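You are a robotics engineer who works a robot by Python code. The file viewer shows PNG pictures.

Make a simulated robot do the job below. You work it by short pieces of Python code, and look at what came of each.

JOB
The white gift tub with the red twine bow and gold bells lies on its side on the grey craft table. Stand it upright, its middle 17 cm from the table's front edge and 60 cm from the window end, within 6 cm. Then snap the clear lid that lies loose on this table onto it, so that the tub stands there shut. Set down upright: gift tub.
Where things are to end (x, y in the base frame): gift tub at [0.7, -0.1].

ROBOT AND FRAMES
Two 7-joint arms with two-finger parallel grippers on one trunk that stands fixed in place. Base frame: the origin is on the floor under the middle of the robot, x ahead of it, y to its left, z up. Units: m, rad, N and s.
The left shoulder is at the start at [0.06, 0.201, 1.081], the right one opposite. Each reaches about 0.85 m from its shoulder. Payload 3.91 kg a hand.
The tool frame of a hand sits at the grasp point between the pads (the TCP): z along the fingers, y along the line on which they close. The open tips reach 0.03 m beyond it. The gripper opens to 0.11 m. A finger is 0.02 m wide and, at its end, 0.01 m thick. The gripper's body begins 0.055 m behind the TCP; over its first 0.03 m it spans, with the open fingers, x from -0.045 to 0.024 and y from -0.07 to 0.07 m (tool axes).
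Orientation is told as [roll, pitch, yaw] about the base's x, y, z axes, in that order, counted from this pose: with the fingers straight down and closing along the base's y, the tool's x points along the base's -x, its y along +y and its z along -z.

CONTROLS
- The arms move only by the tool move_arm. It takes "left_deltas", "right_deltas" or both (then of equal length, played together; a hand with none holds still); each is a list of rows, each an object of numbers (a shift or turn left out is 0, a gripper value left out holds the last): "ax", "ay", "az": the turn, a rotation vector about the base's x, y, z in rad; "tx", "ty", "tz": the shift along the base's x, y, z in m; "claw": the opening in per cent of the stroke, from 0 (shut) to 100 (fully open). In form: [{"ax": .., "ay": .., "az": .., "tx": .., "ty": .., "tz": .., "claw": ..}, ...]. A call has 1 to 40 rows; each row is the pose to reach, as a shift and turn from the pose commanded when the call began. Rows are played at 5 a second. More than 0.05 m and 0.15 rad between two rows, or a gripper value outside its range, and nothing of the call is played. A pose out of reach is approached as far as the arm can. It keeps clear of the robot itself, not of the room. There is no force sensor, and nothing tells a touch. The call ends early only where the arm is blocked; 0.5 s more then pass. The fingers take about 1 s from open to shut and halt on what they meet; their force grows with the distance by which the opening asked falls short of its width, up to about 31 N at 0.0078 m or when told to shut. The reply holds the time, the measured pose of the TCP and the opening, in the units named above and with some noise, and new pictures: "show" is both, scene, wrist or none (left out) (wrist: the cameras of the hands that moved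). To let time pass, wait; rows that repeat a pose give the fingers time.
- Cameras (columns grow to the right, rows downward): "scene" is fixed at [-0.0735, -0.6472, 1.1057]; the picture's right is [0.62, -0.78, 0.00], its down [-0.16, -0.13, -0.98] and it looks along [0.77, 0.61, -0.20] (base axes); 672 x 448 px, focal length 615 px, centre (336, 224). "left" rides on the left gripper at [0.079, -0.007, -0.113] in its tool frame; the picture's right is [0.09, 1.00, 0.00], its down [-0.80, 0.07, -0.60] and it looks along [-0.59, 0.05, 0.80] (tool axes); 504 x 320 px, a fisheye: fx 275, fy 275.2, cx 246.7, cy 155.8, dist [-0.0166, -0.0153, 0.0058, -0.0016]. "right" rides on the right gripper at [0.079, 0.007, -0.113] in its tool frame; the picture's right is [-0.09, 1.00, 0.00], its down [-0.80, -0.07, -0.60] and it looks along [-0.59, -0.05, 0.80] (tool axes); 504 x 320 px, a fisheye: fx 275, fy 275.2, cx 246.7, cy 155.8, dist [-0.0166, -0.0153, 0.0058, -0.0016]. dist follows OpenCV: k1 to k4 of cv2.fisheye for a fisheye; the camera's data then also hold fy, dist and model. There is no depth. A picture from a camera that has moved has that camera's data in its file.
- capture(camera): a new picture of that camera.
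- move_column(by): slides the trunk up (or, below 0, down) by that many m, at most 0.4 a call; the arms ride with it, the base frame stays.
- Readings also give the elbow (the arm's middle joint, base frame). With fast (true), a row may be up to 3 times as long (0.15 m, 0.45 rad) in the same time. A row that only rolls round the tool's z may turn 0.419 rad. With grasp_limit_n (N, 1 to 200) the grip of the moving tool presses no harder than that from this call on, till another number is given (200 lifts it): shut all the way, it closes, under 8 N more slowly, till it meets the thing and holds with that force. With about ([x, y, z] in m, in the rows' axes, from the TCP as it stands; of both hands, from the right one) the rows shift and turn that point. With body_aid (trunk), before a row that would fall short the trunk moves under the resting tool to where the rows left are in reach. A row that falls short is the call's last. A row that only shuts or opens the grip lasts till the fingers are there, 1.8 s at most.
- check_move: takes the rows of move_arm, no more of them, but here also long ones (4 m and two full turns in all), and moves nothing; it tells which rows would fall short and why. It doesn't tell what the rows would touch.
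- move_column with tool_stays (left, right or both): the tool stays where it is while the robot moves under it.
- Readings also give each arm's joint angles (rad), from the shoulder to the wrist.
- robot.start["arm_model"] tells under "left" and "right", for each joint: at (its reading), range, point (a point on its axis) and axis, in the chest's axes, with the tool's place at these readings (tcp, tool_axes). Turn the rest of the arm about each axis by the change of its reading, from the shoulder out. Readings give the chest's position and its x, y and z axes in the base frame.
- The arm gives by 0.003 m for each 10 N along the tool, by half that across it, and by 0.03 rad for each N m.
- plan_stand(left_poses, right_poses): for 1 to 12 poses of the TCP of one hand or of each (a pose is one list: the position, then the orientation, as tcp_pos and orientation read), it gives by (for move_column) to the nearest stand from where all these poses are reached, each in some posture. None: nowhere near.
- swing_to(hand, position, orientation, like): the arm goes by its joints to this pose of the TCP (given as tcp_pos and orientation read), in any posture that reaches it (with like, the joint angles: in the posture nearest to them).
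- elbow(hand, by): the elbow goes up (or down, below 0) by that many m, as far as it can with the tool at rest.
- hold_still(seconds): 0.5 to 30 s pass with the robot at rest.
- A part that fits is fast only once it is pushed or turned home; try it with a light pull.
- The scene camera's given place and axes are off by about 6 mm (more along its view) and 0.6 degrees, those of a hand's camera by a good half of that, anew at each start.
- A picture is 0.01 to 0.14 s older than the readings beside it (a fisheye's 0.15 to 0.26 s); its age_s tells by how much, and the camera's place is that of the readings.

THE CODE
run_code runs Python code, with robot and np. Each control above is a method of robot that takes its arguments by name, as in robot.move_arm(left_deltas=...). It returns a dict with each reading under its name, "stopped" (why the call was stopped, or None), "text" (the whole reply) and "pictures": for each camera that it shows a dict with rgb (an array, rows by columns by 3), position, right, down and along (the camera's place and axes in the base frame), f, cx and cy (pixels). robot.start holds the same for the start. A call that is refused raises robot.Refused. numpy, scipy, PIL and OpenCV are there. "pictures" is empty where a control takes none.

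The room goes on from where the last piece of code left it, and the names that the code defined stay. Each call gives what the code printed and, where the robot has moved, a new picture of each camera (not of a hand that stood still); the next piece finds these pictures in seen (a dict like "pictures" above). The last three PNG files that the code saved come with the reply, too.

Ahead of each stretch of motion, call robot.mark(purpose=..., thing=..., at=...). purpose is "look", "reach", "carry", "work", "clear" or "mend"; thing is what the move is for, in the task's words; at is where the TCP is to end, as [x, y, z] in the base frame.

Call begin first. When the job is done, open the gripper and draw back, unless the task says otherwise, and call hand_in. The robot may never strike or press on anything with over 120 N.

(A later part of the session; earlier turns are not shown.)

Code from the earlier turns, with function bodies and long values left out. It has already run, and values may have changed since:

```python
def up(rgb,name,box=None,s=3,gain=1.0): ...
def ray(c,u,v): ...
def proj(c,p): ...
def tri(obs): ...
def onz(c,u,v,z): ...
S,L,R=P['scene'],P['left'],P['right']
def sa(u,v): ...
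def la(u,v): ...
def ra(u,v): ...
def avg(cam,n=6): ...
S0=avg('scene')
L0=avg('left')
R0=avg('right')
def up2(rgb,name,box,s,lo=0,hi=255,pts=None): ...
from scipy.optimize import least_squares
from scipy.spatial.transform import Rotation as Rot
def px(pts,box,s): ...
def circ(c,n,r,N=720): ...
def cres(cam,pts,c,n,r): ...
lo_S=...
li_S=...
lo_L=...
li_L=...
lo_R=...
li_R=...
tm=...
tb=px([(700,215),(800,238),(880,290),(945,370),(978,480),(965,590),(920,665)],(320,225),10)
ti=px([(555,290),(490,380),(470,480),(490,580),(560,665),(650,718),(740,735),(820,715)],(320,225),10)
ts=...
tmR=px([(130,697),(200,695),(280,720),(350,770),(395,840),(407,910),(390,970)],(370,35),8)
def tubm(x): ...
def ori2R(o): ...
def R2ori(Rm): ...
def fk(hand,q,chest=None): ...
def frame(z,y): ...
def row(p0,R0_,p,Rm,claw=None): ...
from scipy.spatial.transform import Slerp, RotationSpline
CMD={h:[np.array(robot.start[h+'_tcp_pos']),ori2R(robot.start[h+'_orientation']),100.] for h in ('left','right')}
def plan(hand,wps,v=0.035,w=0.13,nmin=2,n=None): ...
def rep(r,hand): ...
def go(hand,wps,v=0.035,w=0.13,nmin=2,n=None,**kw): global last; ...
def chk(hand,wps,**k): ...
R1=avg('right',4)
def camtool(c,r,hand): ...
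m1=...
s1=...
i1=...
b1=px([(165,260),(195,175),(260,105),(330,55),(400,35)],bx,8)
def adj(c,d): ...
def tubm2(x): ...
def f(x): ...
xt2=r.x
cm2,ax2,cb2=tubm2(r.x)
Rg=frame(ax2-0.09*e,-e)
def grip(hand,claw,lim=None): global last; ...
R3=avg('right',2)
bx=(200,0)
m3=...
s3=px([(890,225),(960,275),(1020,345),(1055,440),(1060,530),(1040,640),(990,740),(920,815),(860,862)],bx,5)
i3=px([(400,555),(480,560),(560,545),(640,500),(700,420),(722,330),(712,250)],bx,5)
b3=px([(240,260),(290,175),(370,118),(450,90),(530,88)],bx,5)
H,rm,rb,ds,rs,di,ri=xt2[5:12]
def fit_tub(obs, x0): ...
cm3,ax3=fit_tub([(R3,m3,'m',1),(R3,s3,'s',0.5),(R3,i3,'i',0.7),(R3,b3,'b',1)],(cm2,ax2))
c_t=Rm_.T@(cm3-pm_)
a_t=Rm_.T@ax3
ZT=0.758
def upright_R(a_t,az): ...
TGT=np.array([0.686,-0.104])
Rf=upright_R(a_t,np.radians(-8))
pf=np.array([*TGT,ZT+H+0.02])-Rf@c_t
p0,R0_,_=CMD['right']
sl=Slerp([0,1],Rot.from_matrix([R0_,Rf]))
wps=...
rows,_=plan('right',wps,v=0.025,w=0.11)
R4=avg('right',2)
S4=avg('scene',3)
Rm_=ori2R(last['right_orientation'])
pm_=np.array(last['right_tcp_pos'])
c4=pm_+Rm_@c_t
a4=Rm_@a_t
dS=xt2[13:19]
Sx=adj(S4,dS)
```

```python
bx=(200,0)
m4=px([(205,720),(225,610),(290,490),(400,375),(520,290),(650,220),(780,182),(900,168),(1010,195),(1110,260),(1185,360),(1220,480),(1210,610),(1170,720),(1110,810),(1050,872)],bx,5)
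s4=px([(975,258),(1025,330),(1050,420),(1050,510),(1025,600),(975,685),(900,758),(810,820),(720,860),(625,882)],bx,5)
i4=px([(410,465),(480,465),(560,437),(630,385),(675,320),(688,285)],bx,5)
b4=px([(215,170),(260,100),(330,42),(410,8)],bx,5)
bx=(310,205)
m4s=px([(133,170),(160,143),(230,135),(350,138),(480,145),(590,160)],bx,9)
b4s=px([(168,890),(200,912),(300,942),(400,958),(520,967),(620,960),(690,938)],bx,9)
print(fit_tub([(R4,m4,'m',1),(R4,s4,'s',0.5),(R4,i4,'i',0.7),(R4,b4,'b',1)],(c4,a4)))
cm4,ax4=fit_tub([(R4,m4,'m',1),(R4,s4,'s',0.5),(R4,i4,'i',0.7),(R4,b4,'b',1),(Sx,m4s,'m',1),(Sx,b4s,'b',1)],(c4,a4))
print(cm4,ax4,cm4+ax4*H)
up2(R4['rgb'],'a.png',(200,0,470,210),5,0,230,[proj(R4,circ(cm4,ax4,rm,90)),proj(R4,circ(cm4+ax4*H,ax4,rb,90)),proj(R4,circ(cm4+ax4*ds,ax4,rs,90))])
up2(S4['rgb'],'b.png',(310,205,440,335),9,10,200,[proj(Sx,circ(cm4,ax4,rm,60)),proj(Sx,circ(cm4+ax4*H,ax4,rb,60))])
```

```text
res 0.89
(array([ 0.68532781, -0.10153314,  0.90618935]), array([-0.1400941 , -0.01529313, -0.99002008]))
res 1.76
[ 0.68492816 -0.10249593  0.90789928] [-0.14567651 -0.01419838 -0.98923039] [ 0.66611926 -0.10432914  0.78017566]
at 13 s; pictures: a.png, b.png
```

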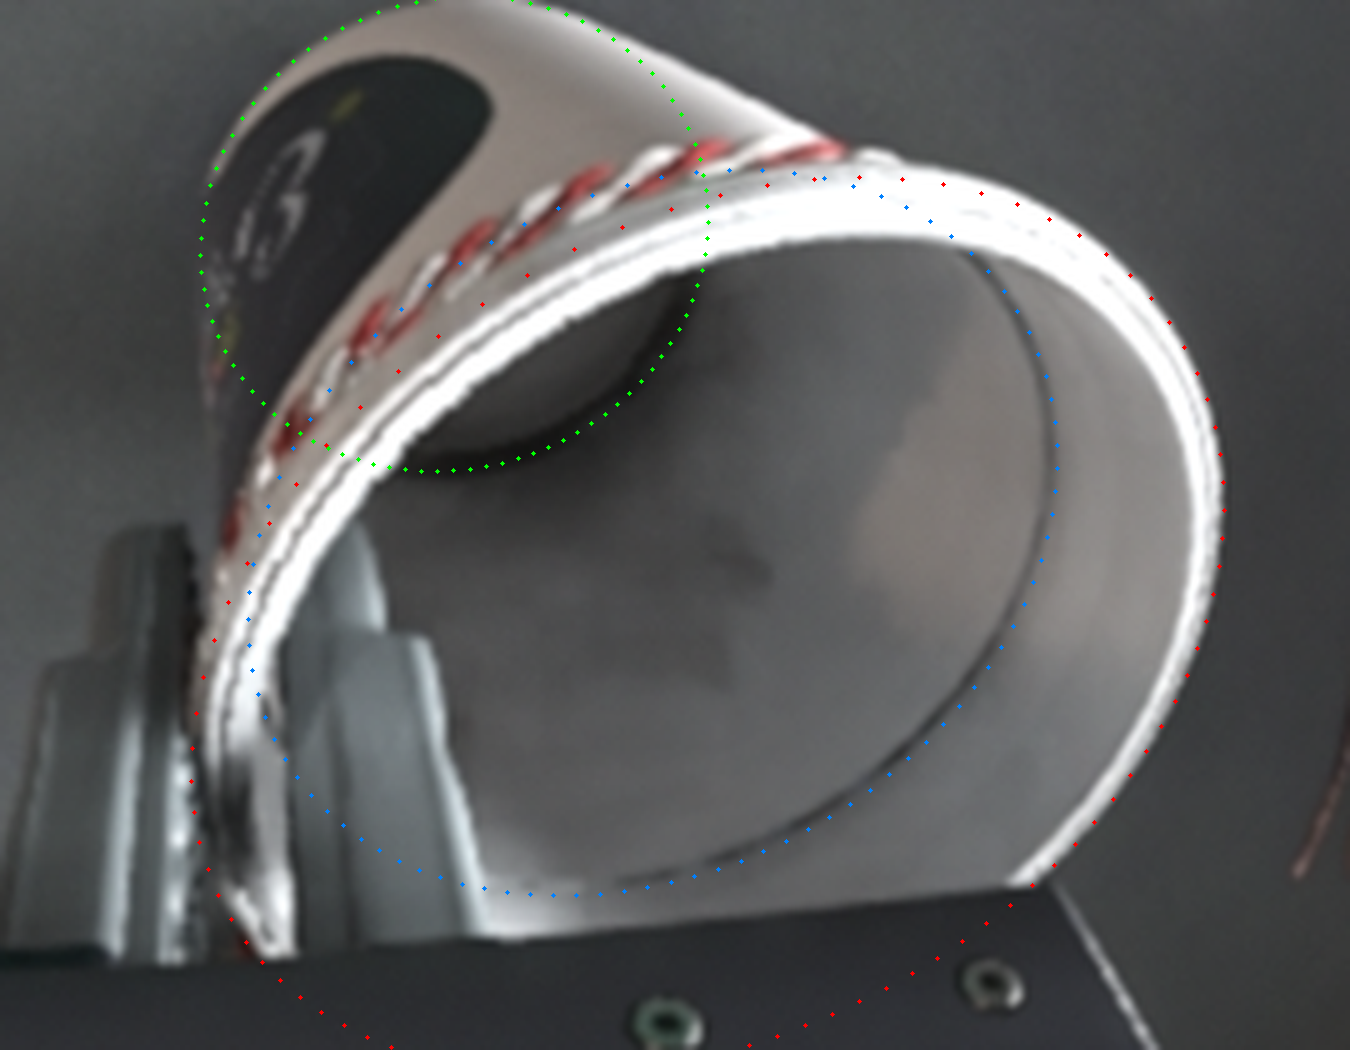

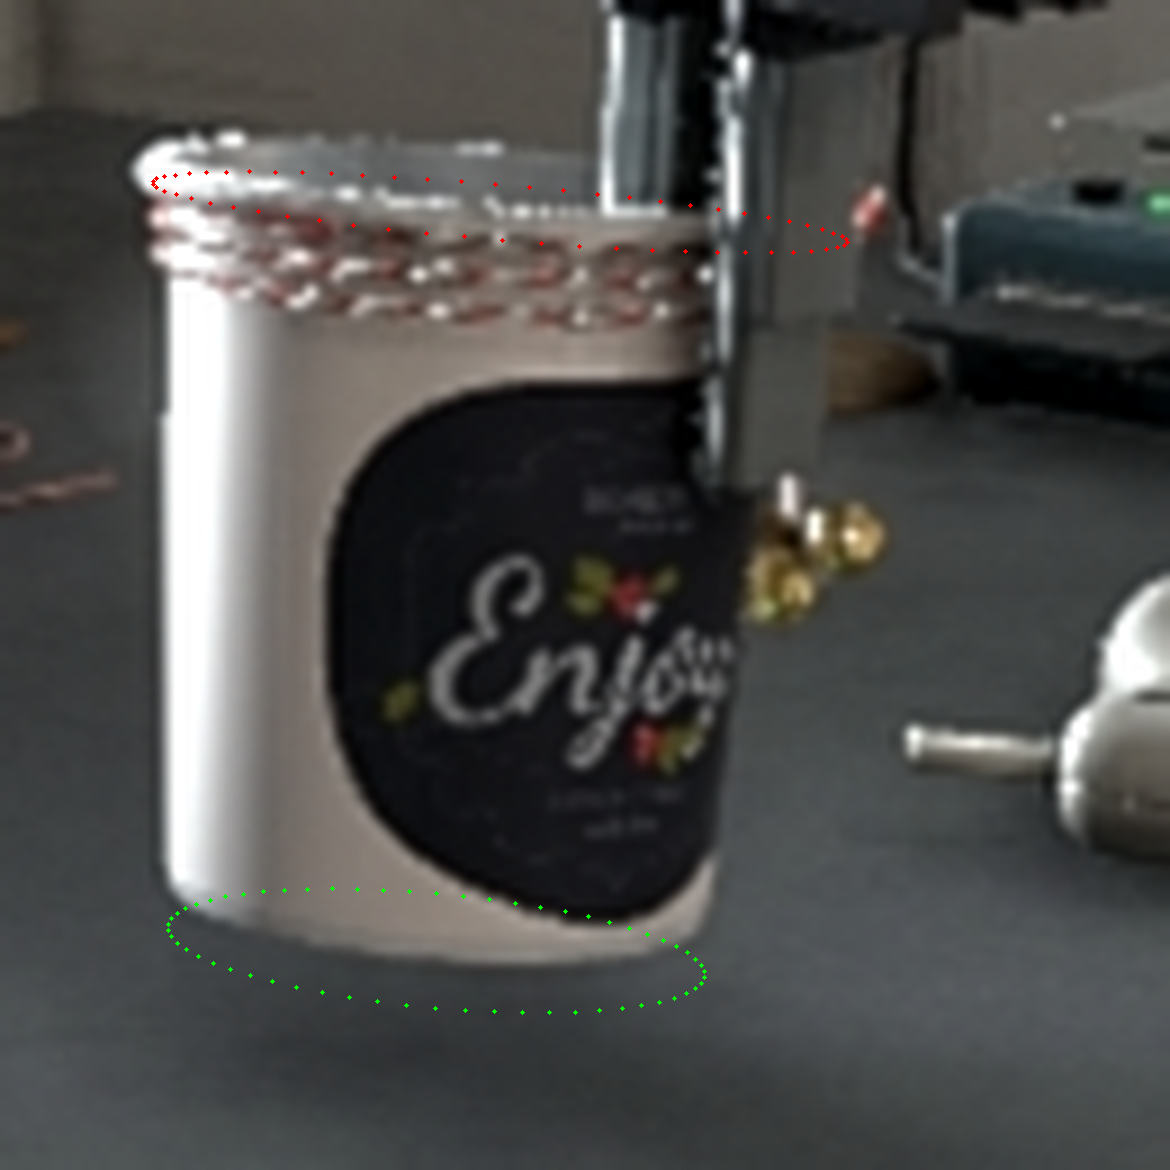

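```python
def tips(r,hand):
    Rm=ori2R(r[hand+'_orientation']);p=np.array(r[hand+'_tcp_pos']);g=r[hand+'_finger_gap']/2
    return np.array([p+Rm@np.array([x,s*(g+t),0.03]) for s in (-1,1) for t in (0,0.01) for x in (-0.01,0.01)])
up2(S0['rgb'],'a.png',(380,130,530,200),9,10,200,[proj(S0,tips(robot.start,'right'))])
up2(S0['rgb'],'b.png',(60,120,150,175),14,10,220,[proj(S0,tips(robot.start,'left'))])
up2(S4['rgb'],'c.png',(370,230,420,275),20,10,160,[proj(S4,tips(last,'right'))])
last4=last
print(proj(S0,tips(robot.start,'right')).round(1),proj(S0,tips(robot.start,'left')).round(1),proj(S4,tips(last,'right')).round(1))
```

```text
[[504.6 184.6]
 [496.1 186.8]
 [514.2 185.5]
 [505.9 187.8]
 [410.5 175.9]
 [400.8 177.7]
 [402.9 175.2]
 [393.  177. ]] [[136.7 161.8]
 [124.  162.9]
 [140.9 162.2]
 [128.1 163.4]
 [ 94.3 157. ]
 [ 81.8 158. ]
 [ 90.8 156.6]
 [ 78.3 157.6]] [[398.2 256.2]
 [389.3 258.4]
 [403.3 257.9]
 [394.4 260.2]
 [394.  254.8]
 [385.1 257. ]
 [389.1 253.2]
 [380.2 255.4]]
at 13 s; pictures: a.png, b.png, c.png
```

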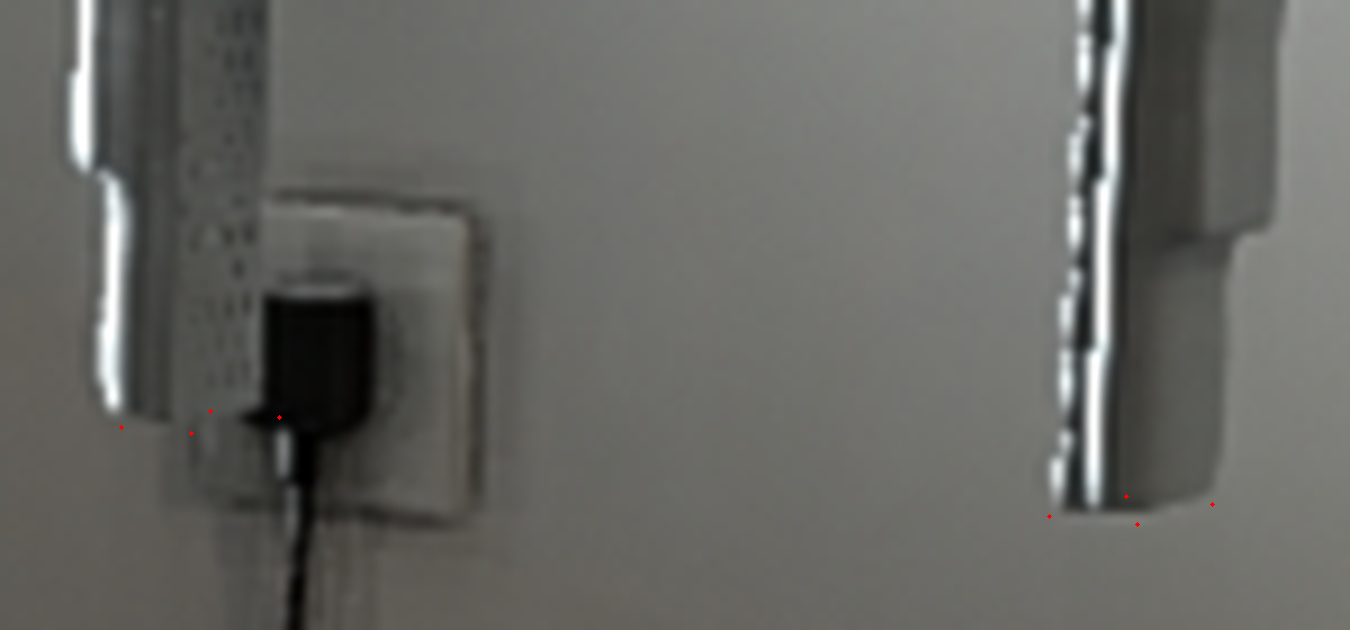

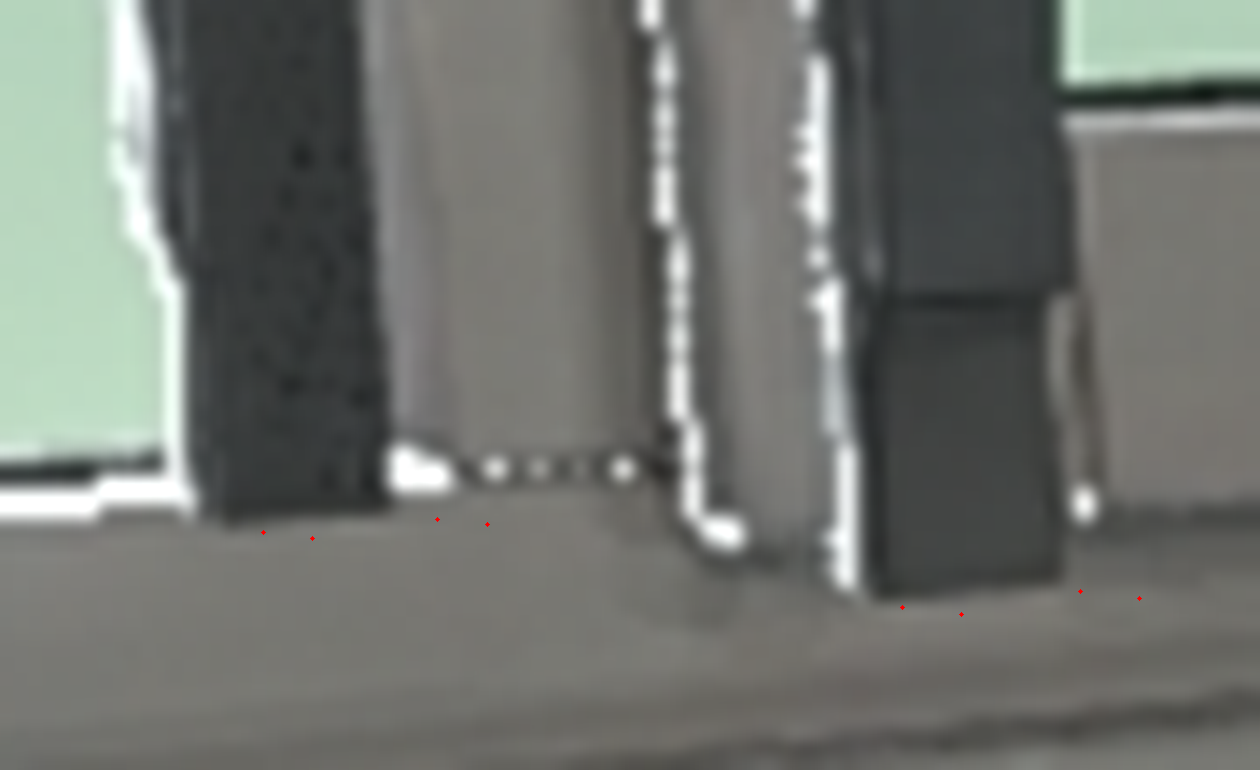

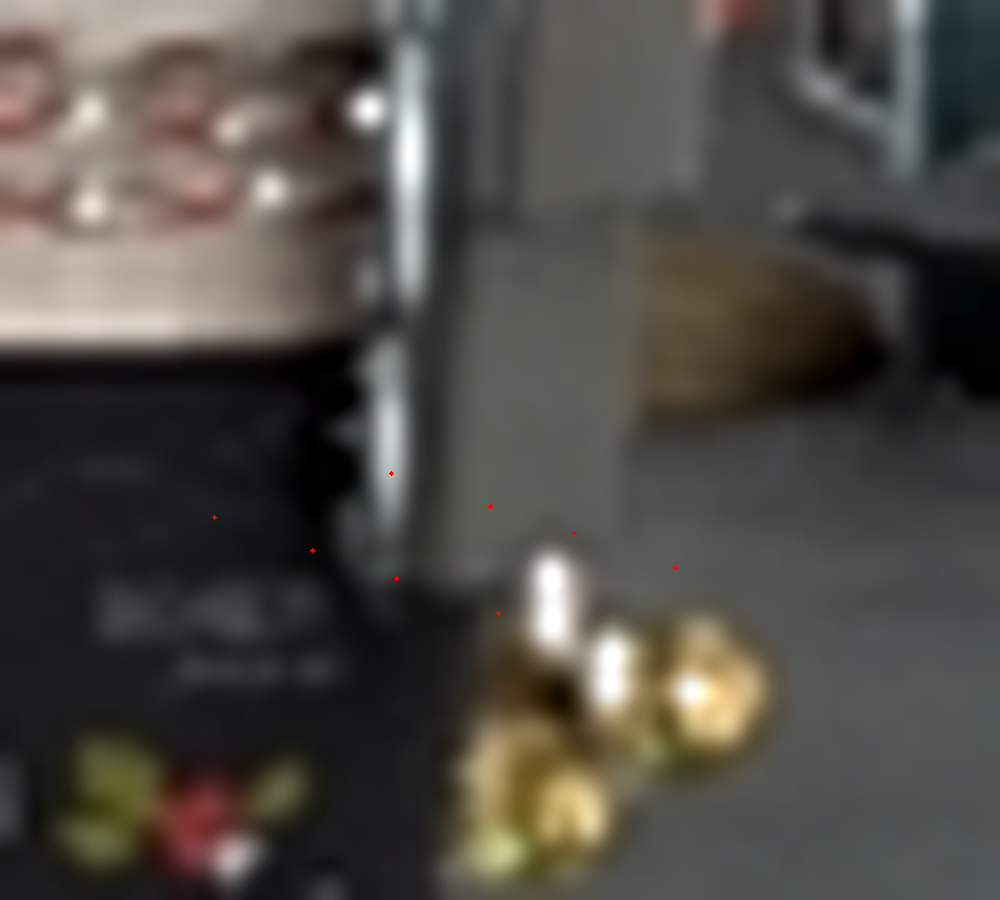

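```python
def tipp(r,hand,s,t,x):
    Rm=ori2R(r[hand+'_orientation']);p=np.array(r[hand+'_tcp_pos']);g=r[hand+'_finger_gap']/2
    return p+Rm@np.array([x,s*(g+t),0.03])
st=robot.start
TS=[]
for (s,t,x),uv in zip([(-1,0,.01),(-1,.009,-.01),(1,0,.01),(1,0,-.01),(1,.009,.01)],px([(1052,508),(1212,490),(178,424),(265,408),(108,412)],(380,130),9)): TS.append((tipp(st,'right',s,t,x),uv))
for (s,t,x),uv in zip([(-1,0,.01),(-1,.009,.01),(-1,.009,-.01),(1,.009,.01),(1,0,.01),(1,0,-.01)],px([(835,590),(885,600),(1062,582),(185,515),(228,525),(392,510)],(60,120),14)): TS.append((tipp(st,'left',s,t,x),uv))
for (s,t,x),uv in zip([(-1,.009,.01),(-1,.009,-.01)],px([(440,595),(620,555)],(370,230),20)): TS.append((tipp(last4,'right',s,t,x),uv))
def adjh(c,d):
    # d in the camera's own axes
    c=dict(c);A=np.stack([c['right'],c['down'],c['along']],1);A2=A@Rot.from_rotvec(d[3:6]).as_matrix()
    c['position']=np.array(c['position'])+A@d[:3];c['right'],c['down'],c['along']=A2.T;return c
tipR=[(pm,uv) for pm,uv in zip([(0.01,-0.025,0.03),(0.01,0.025,0.03),(-0.01,-0.025,0.03)],px([(337,185),(1048,122),(385,410)],(160,85),8))]
Rm1=ori2R(R2ori(Rg));
# camera R1's tool pose from its nominal mount
cp_t=np.array([0.079,0.007,-0.113]);
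ct0,cR0=camtool(R4,last4,'right');print(ct0,cR0)
camT=dict(R4);camT['position']=ct0;camT['right'],camT['down'],camT['along']=cR0.T
PF=[([sa(1165,665),la(90,432),ra(838,335)],0.012,0.006),([sa(103,327),la(925,556)],0.002,0.001),([sa(43,305),la(999,570)],0.002,0.001),([sa(30,432),la(780,373),ra(1495,233)],0.0015,0.001)]
def axv(yaw,tl): return np.array([np.cos(yaw)*np.cos(tl),np.sin(yaw)*np.cos(tl),-np.sin(tl)])
def dn(a,b): v=np.array([a,b,-1.]);return v/np.linalg.norm(v)
def BA(x,parts=False):
    dS,dR,dL=x[0:6],x[6:12],x[12:18];H,rm,rb,ds,rs,di,ri,zt=x[18:26];bead=0.002
    Sx=adjh(S0,dS);o={}
    c1=x[26:29];a1=axv(*x[29:31]);c4=x[31:34];a4=dn(*x[34:36]);lc=x[36:38];lr,lri,lh=x[38:41];pts=x[41:53].reshape(4,3)
    def tub(cam,c,a,obs,sg):
        return np.concatenate([cres(cam,p,c+a*{'m':0,'s':ds,'i':H-di,'b':H}[k],a,{'m':rm,'s':rs,'i':ri,'b':rb}[k])/sg for k,p in obs])
    o['S_lying']=tub(Sx,c1,a1,[('m',tm),('b',tb),('i',ti),('s',ts)],0.7)
    o['R1']=tub(adjh(R1,dR),c1,a1,[('m',m1),('b',b1),('i',i1),('s',s1)],1.0)
    o['R0']=tub(adjh(R0,dR),c1,a1,[('m',tmR)],1.0)
    o['R4']=tub(adjh(R4,dR),c4,a4,[('m',m4[6:]),('b',b4),('i',i4),('s',s4)],1.2)
    o['S4']=np.concatenate([cres(Sx,m4s,c4-a4*0.002,a4,rm-0.0005)/0.7,cres(Sx,b4s,c4+a4*H,a4,rb-0.0005)/0.5])
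    o['tipsS']=np.concatenate([(proj(Sx,p)[0]-uv)/0.8 for p,uv in TS])
    o['tipsR']=np.concatenate([(proj(adjh(camT,dR),np.array(p))[0]-uv)/1.0 for p,uv in tipR])
    cams={id(S):Sx,id(L):adjh(L0,dL),id(R):adjh(R0,dR)}
    o['feat']=np.concatenate([np.concatenate([(proj(cams[id(c)],pts[i])[0]-[u,v])/1.0 for c,u,v in ob]+[[(pts[i][2]-zt-h)/sg]]) for i,(ob,h,sg) in enumerate(PF)])
    o['lid']=np.concatenate([np.concatenate([cres(cams[id(c)],po,[*lc,zt+0.001],[0,0,1],lr)/0.8,cres(cams[id(c)],pi,[*lc,zt+lh],[0,0,1],lri)/1.5]) for c,po,pi in ((S,lo_S,li_S),(L,lo_L,li_L),(R,lo_R,li_R))])
    ct=np.cos(x[30])
    o['prior']=np.concatenate([dS[:3]/[0.004,0.004,0.008],dS[3:]/0.008,dR[:3]/0.0025,dR[3:]/0.005,dL[:3]/0.0025,dL[3:]/0.005,[(c1[2]-(rm-0.0005)*ct-zt)/0.001,((c1+a1*H)[2]-rb*ct-zt)/0.002]])
    return o if parts else np.concatenate(list(o.values()))
x0=np.concatenate([np.zeros(18),xt2[5:13],cm2,xt2[3:5],cm4,[-0.14,-0.014],[0.568,0.072,0.061,0.047,0.01],np.concatenate([tri(ob)[0] for ob,_,_ in PF])])
r=least_squares(BA,x0,x_scale=0.01,loss='soft_l1');xb=r.x
np.set_printoptions(suppress=True,linewidth=160)
cov=np.linalg.inv(r.jac.T@r.jac);sd=np.sqrt(np.diag(cov))
for nm,sl_ in dict(dS=slice(0,6),dR=slice(6,12),dL=slice(12,18),dims=slice(18,26),lying=slice(26,31),held=slice(31,36),lid=slice(36,41)).items(): print(nm,xb[sl_].round(4),sd[sl_].round(4))
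print({k:np.abs(v).mean().round(2) for k,v in BA(xb,True).items()})
Sx=adjh(S4,xb[:6]);c4=xb[31:34];a4=dn(*xb[34:36]);H,rm,rb,ds,rs,di,ri,ZT=xb[18:26];Rx=adjh(R4,xb[6:12])
up2(R4['rgb'],'a.png',(200,0,470,210),5,0,230,[proj(Rx,circ(c4,a4,rm,90)),proj(Rx,circ(c4+a4*H,a4,rb,90)),proj(Rx,circ(c4+a4*ds,a4,rs,90))])
up2(S4['rgb'],'b.png',(310,205,440,335),9,10,200,[proj(Sx,circ(c4,a4,rm,60)),proj(Sx,circ(c4+a4*H,a4,rb,60))])
```

```text
[ 0.07836396  0.00710339 -0.11255417] [[-0.08738753 -0.80039123 -0.59305743]
 [ 0.99613199 -0.07184262 -0.04978089]
 [-0.00272285 -0.59517896  0.8036562 ]]
dS [-0.0028  0.0005  0.0085 -0.0002  0.0076  0.0008] [0.0018 0.0013 0.0014 0.0016 0.0021 0.0013]
dR [ 0.0003  0.0001 -0.0017 -0.0038 -0.0052  0.008 ] [0.0006 0.0007 0.0009 0.0037 0.0026 0.0032]
dL [ 0.001  -0.0004 -0.0004  0.0026  0.0019 -0.0003] [0.0022 0.0019 0.0021 0.0041 0.004  0.0036]
dims [ 0.1236  0.059   0.0469  0.025   0.0509 -0.0037  0.0439  0.7598] [0.0009 0.0003 0.0007 0.0008 0.0004 0.0026 0.0006 0.0008]
lying [ 0.6782 -0.1196  0.8181  0.3247  0.104 ] [0.0009 0.0009 0.0005 0.0063 0.0044]
held [ 0.6835 -0.1033  0.9108 -0.1353 -0.0115] [0.0007 0.001  0.0007 0.0075 0.0096]
lid [0.5702 0.0722 0.0618 0.047  0.01  ] [0.0012 0.0016 0.0004 0.0007 0.0009]
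{'S_lying': np.float64(0.39), 'R1': np.float64(0.45), 'R0': np.float64(0.5), 'R4': np.float64(0.42), 'S4': np.float64(0.6), 'tipsS': np.float64(0.35), 'tipsR': np.float64(0.71), 'feat': np.float64(0.42), 'lid': np.float64(0.43), 'prior': np.float64(0.48)}
at 13 s; pictures: a.png, b.png
```

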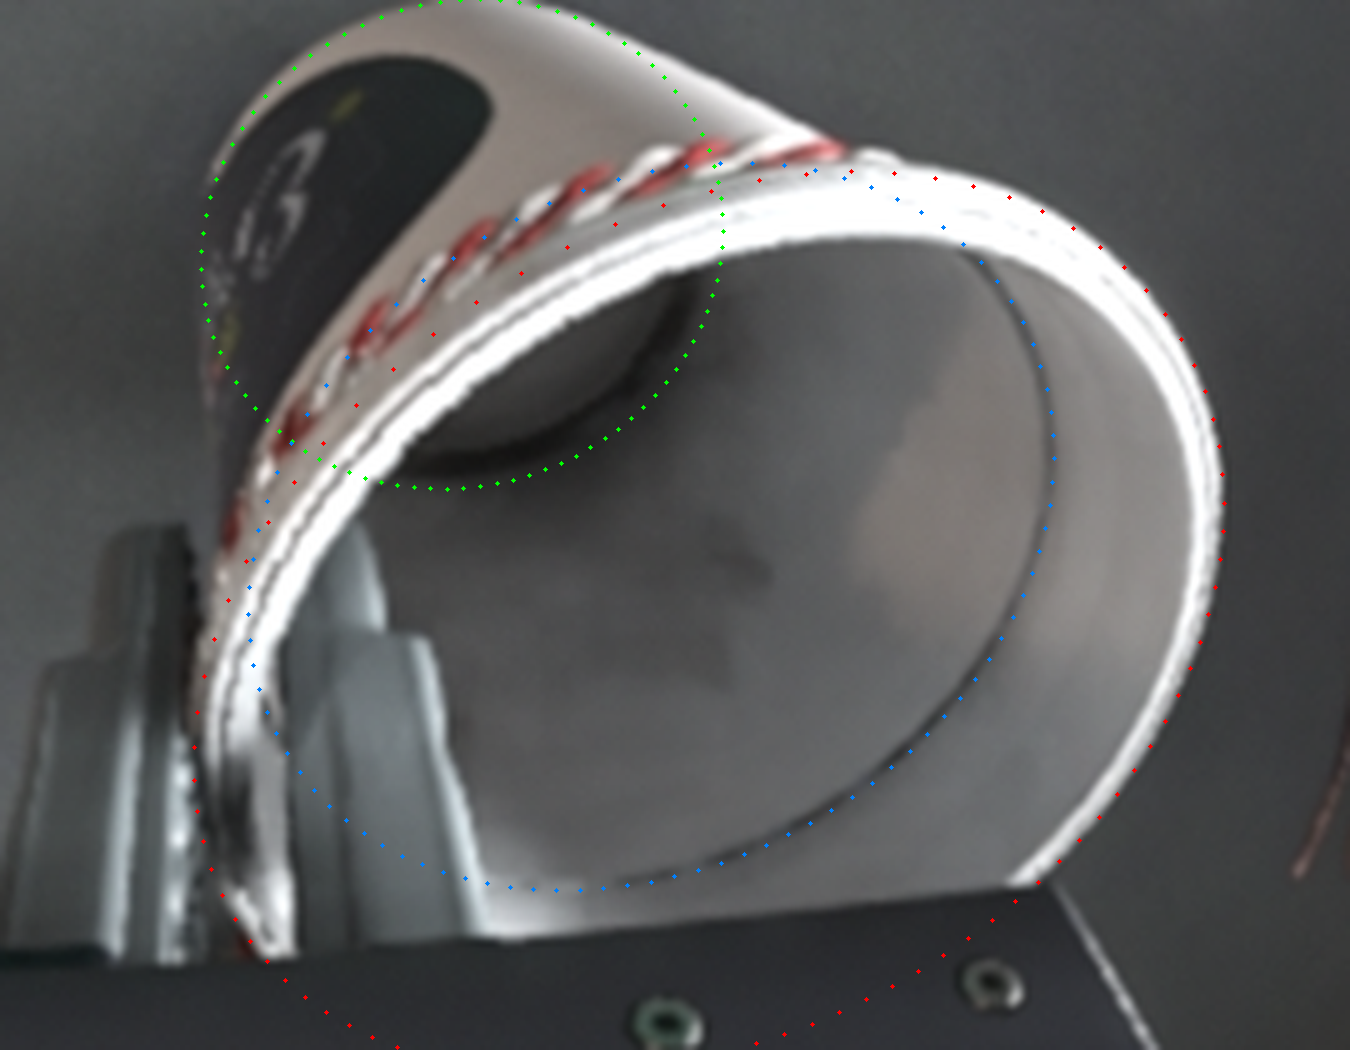

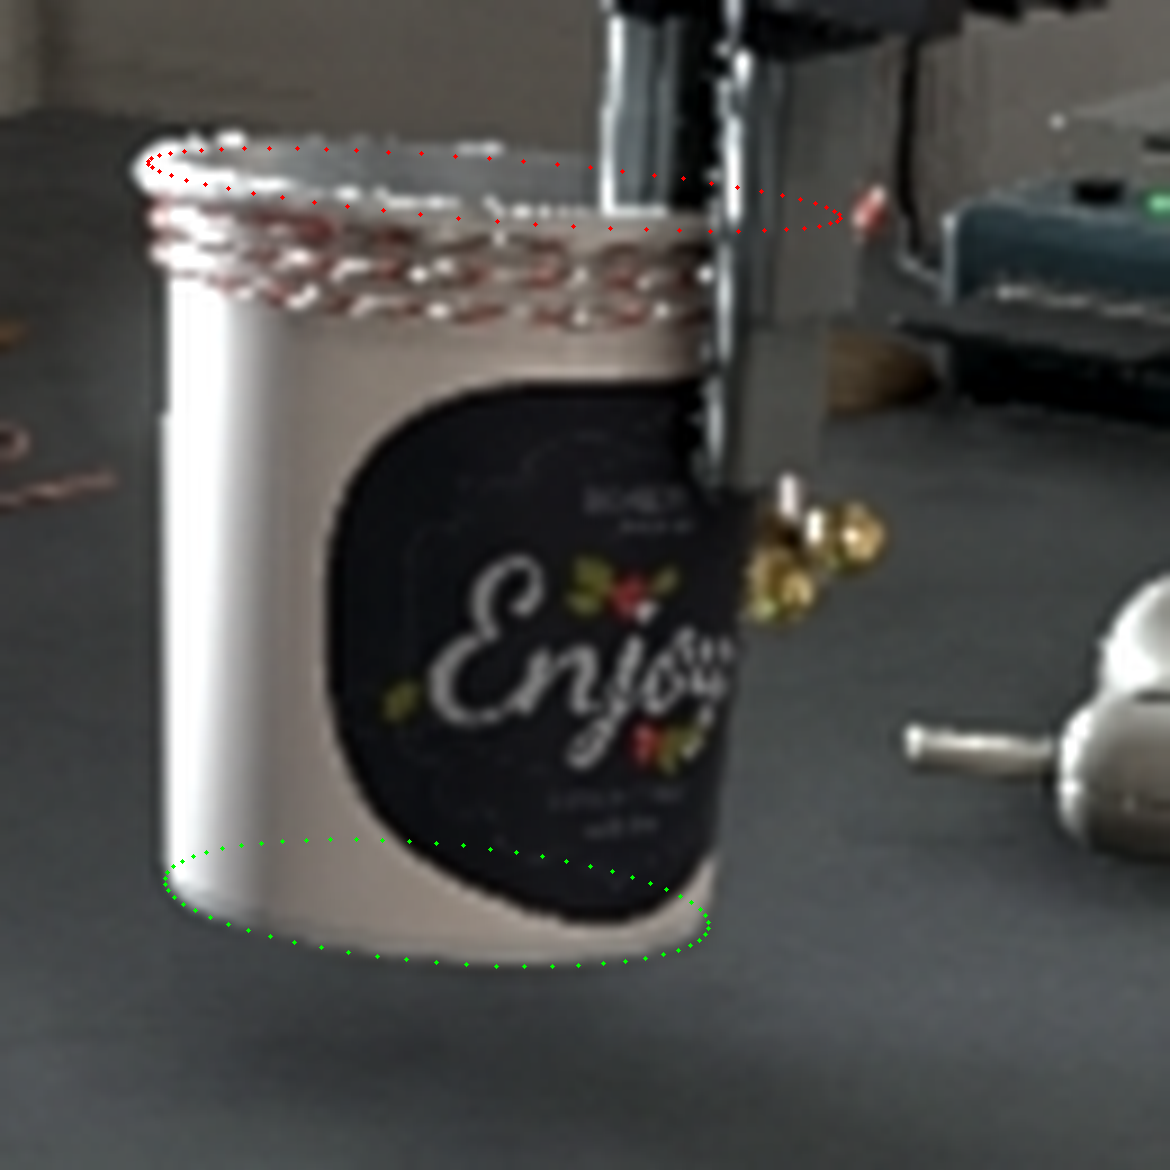

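```python
dS,dR,dL=xb[:6],xb[6:12],xb[12:18]
Rm_=ori2R(last4['right_orientation']);pm_=np.array(last4['right_tcp_pos'])
Rc=Rot.align_vectors([[0,0,-1.]],[a4])[0].as_matrix()
TGT=np.array([0.688,-0.103])
bot=c4+a4*H
p_meas=np.array([*TGT,ZT-0.0005])+Rc@(pm_-bot)
p0,R0_,_=CMD['right'];pe=p0+(p_meas-pm_);Re=Rc@R0_
print(pe,R2ori(Re))
robot.mark(purpose='carry',thing='gift tub',at=pe.round(3).tolist())
go('right',[(pe+[0,0,0.009],Re),(pe,Re)],v=0.006,w=0.04)
S5=avg('scene',2);R5=avg('right',2);last5=last
Sx=adjh(S5,dS);c5=np.array([*TGT,ZT+H]);a5=np.array([0,0,-1.]);Rx=adjh(R5,dR)
up2(R5['rgb'],'a.png',(200,0,470,210),5,0,230,[proj(Rx,circ(c5,a5,rm,90)),proj(Rx,circ(c5+a5*H,a5,rb,90)),proj(Rx,circ(c5+a5*ds,a5,rs,90))])
up2(S5['rgb'],'b.png',(310,215,440,345),9,10,200,[proj(Sx,circ(c5,a5,rm,60)),proj(Sx,circ(c5+a5*H,a5,rb,60))])
```

```text
[ 0.6833455  -0.15640062  0.87029511] [ 0.09509931 -0.12340863 -0.14110013]
8 rows
t 15.3 right pos [ 0.6822 -0.1562  0.8722] err mm [-1.1  0.2  1.9] rot err [ 0.002 -0.002  0.001] gap 0.0084 stopped None
  q [-0.18, 1.21, -0.349, 0.85, 0.056, 0.977, 0.155] elbow [0.3705, -0.1885, 1.2112] chest [0.0019, 0.0002, 1.0812]
at 15 s; pictures: scene, right, a.png, b.png
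```

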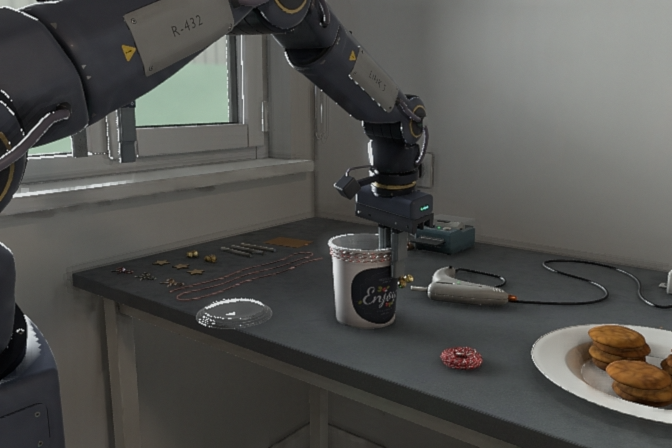

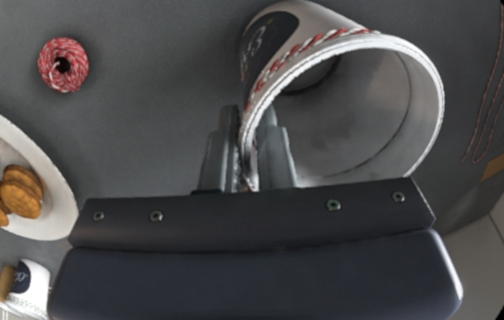

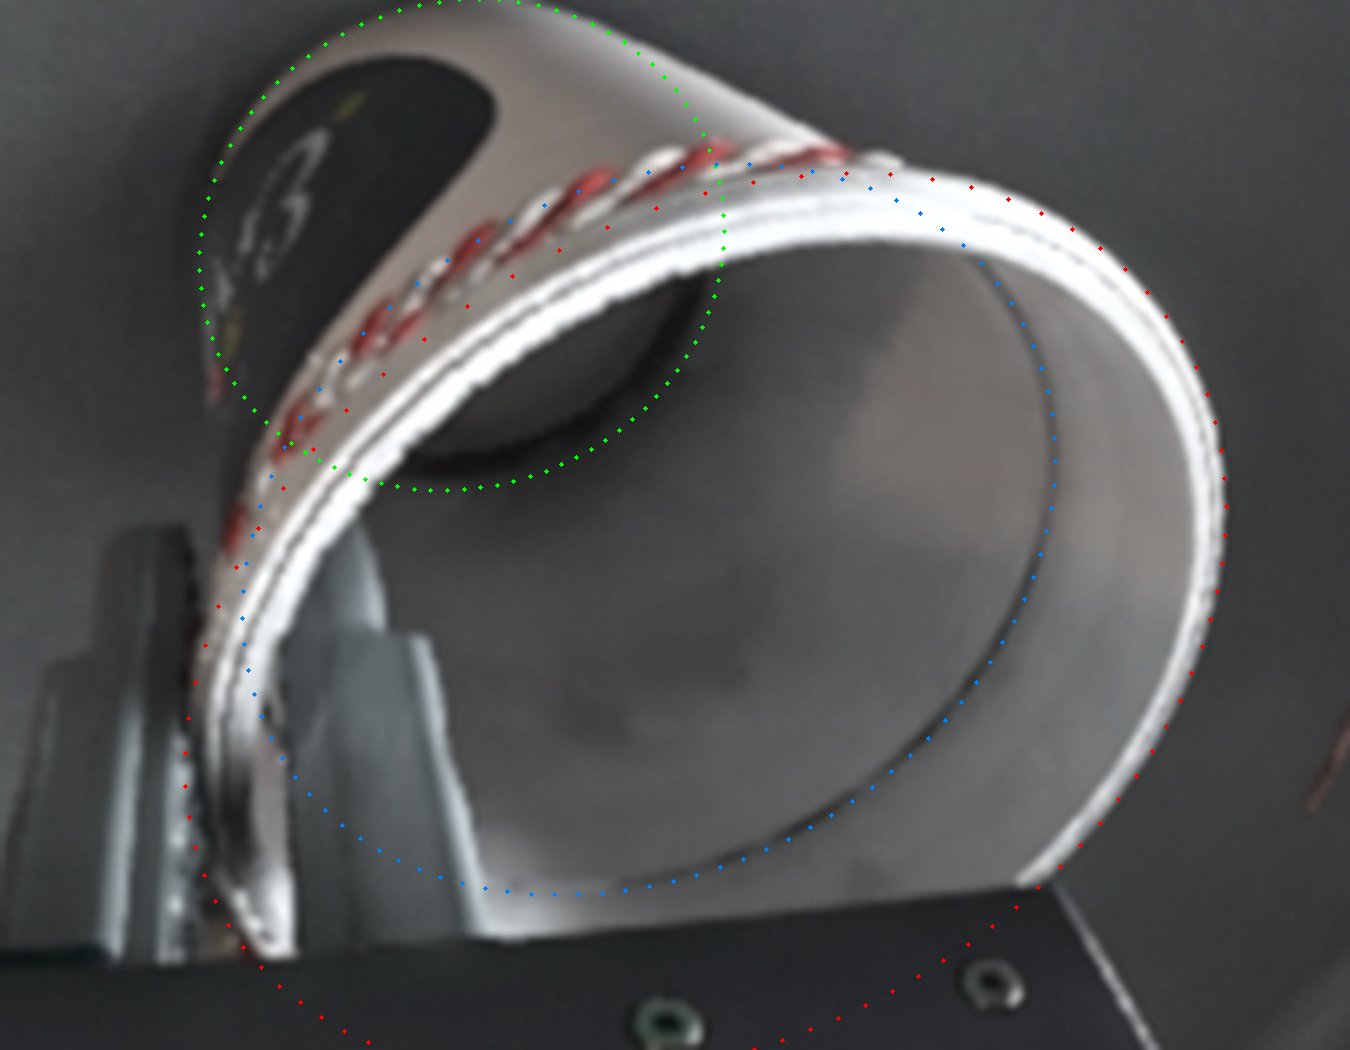

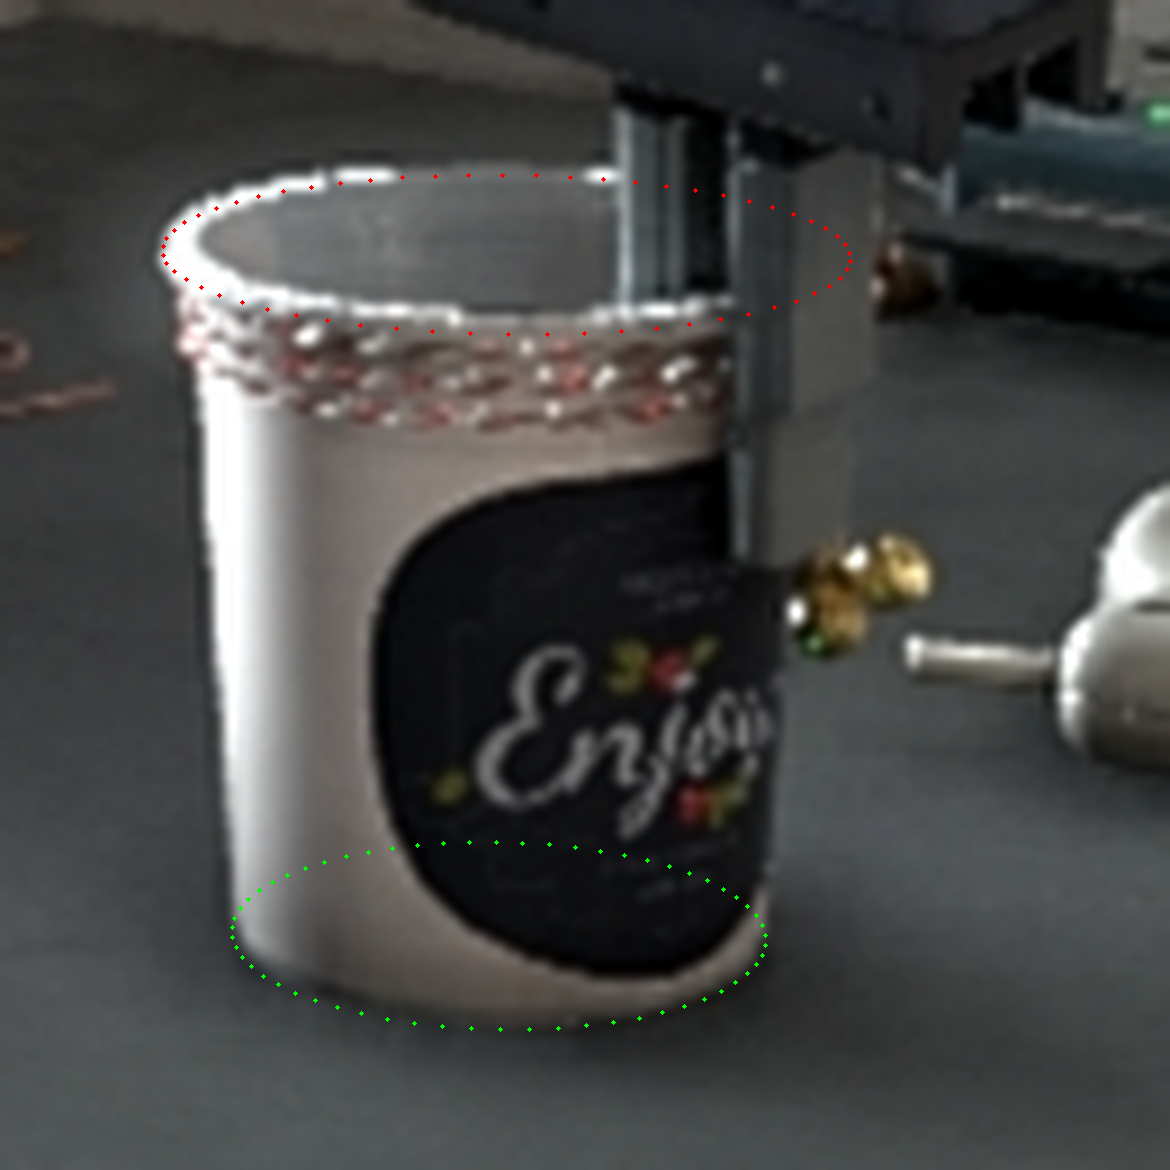

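```python
p0,R0_,_=CMD['right']
LC=xb[36:38].copy()
YAW=0.2;Rv=ori2R([0,0,YAW])
hov=np.array([*LC,0.845])
wps=[(p0+[-0.003,-0.003,0.04],R0_,30),(p0+[-0.012,0.0,0.07],R0_,32),(np.array([0.625,-0.04,0.945]),ori2R([0.02,-0.03,0.08]),75),(np.array([0.578,0.055,0.90]),Rv,100),(hov,Rv,100)]
chk('right',wps,v=0.03)
robot.mark(purpose='clear',thing='gift tub',at=(p0+[-0.012,0.0,0.07]).round(3).tolist())
grip('right',30)
```

```text
15 every row is in reach
t 16.1 right pos [ 0.6826 -0.1563  0.8717] err mm [-0.7  0.1  1.4] rot err [-0.002  0.001 -0.001] gap 0.0328 stopped None
  q [-0.182, 1.211, -0.349, 0.852, 0.054, 0.977, 0.157] elbow [0.3705, -0.1885, 1.2112] chest [0.0021, 0.0003, 1.0811]
at 16 s; pictures: scene, right
```

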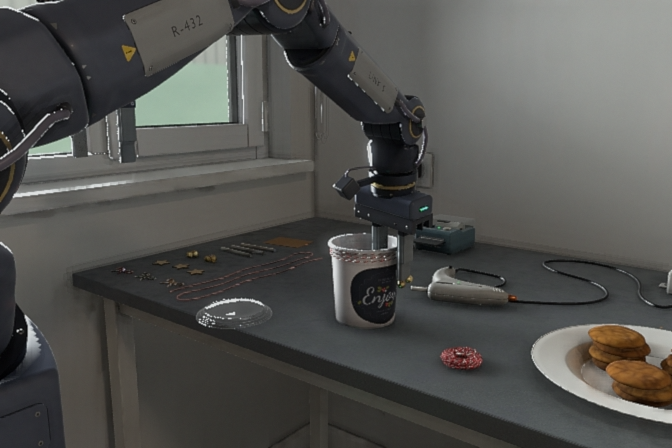

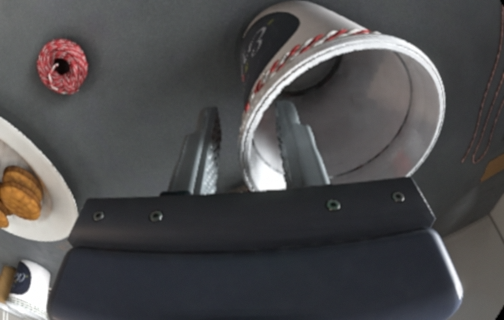

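```python
R6=avg('right',4);last6=last
wps[0]=(wps[0][0],wps[0][1],30)
rows,end=plan('right',wps,v=0.03)
robot.mark(purpose='reach',thing='clear lid',at=[round(LC[0],3),round(LC[1],3),0.797])
go('right',wps,v=0.03)
R7=avg('right',8);S7=avg('scene',3);last7=last
Rx=adjh(R7,dR)
up2(R7['rgb'],'a.png',(130,0,370,190),6,10,170)
up2(R7['rgb'],'b.png',(130,0,370,190),6,10,170,[proj(Rx,circ([*LC,ZT+0.001],[0,0,1],0.0615,90)),proj(Rx,circ([*LC,ZT+0.01],[0,0,1],0.047,90))])
```

```text
15 rows
t 20.1 right pos [0.5692 0.072  0.8469] err mm [-1.  -0.2  1.9] rot err [-0.003 -0.001 -0.007] gap 0.1097 stopped None
  q [-0.583, 1.339, -0.288, 0.96, -0.037, 1.021, 0.318] elbow [0.337, -0.0586, 1.2149] chest [0.0029, 0.0025, 1.0819]
at 20 s; pictures: scene, right, a.png, b.png
```

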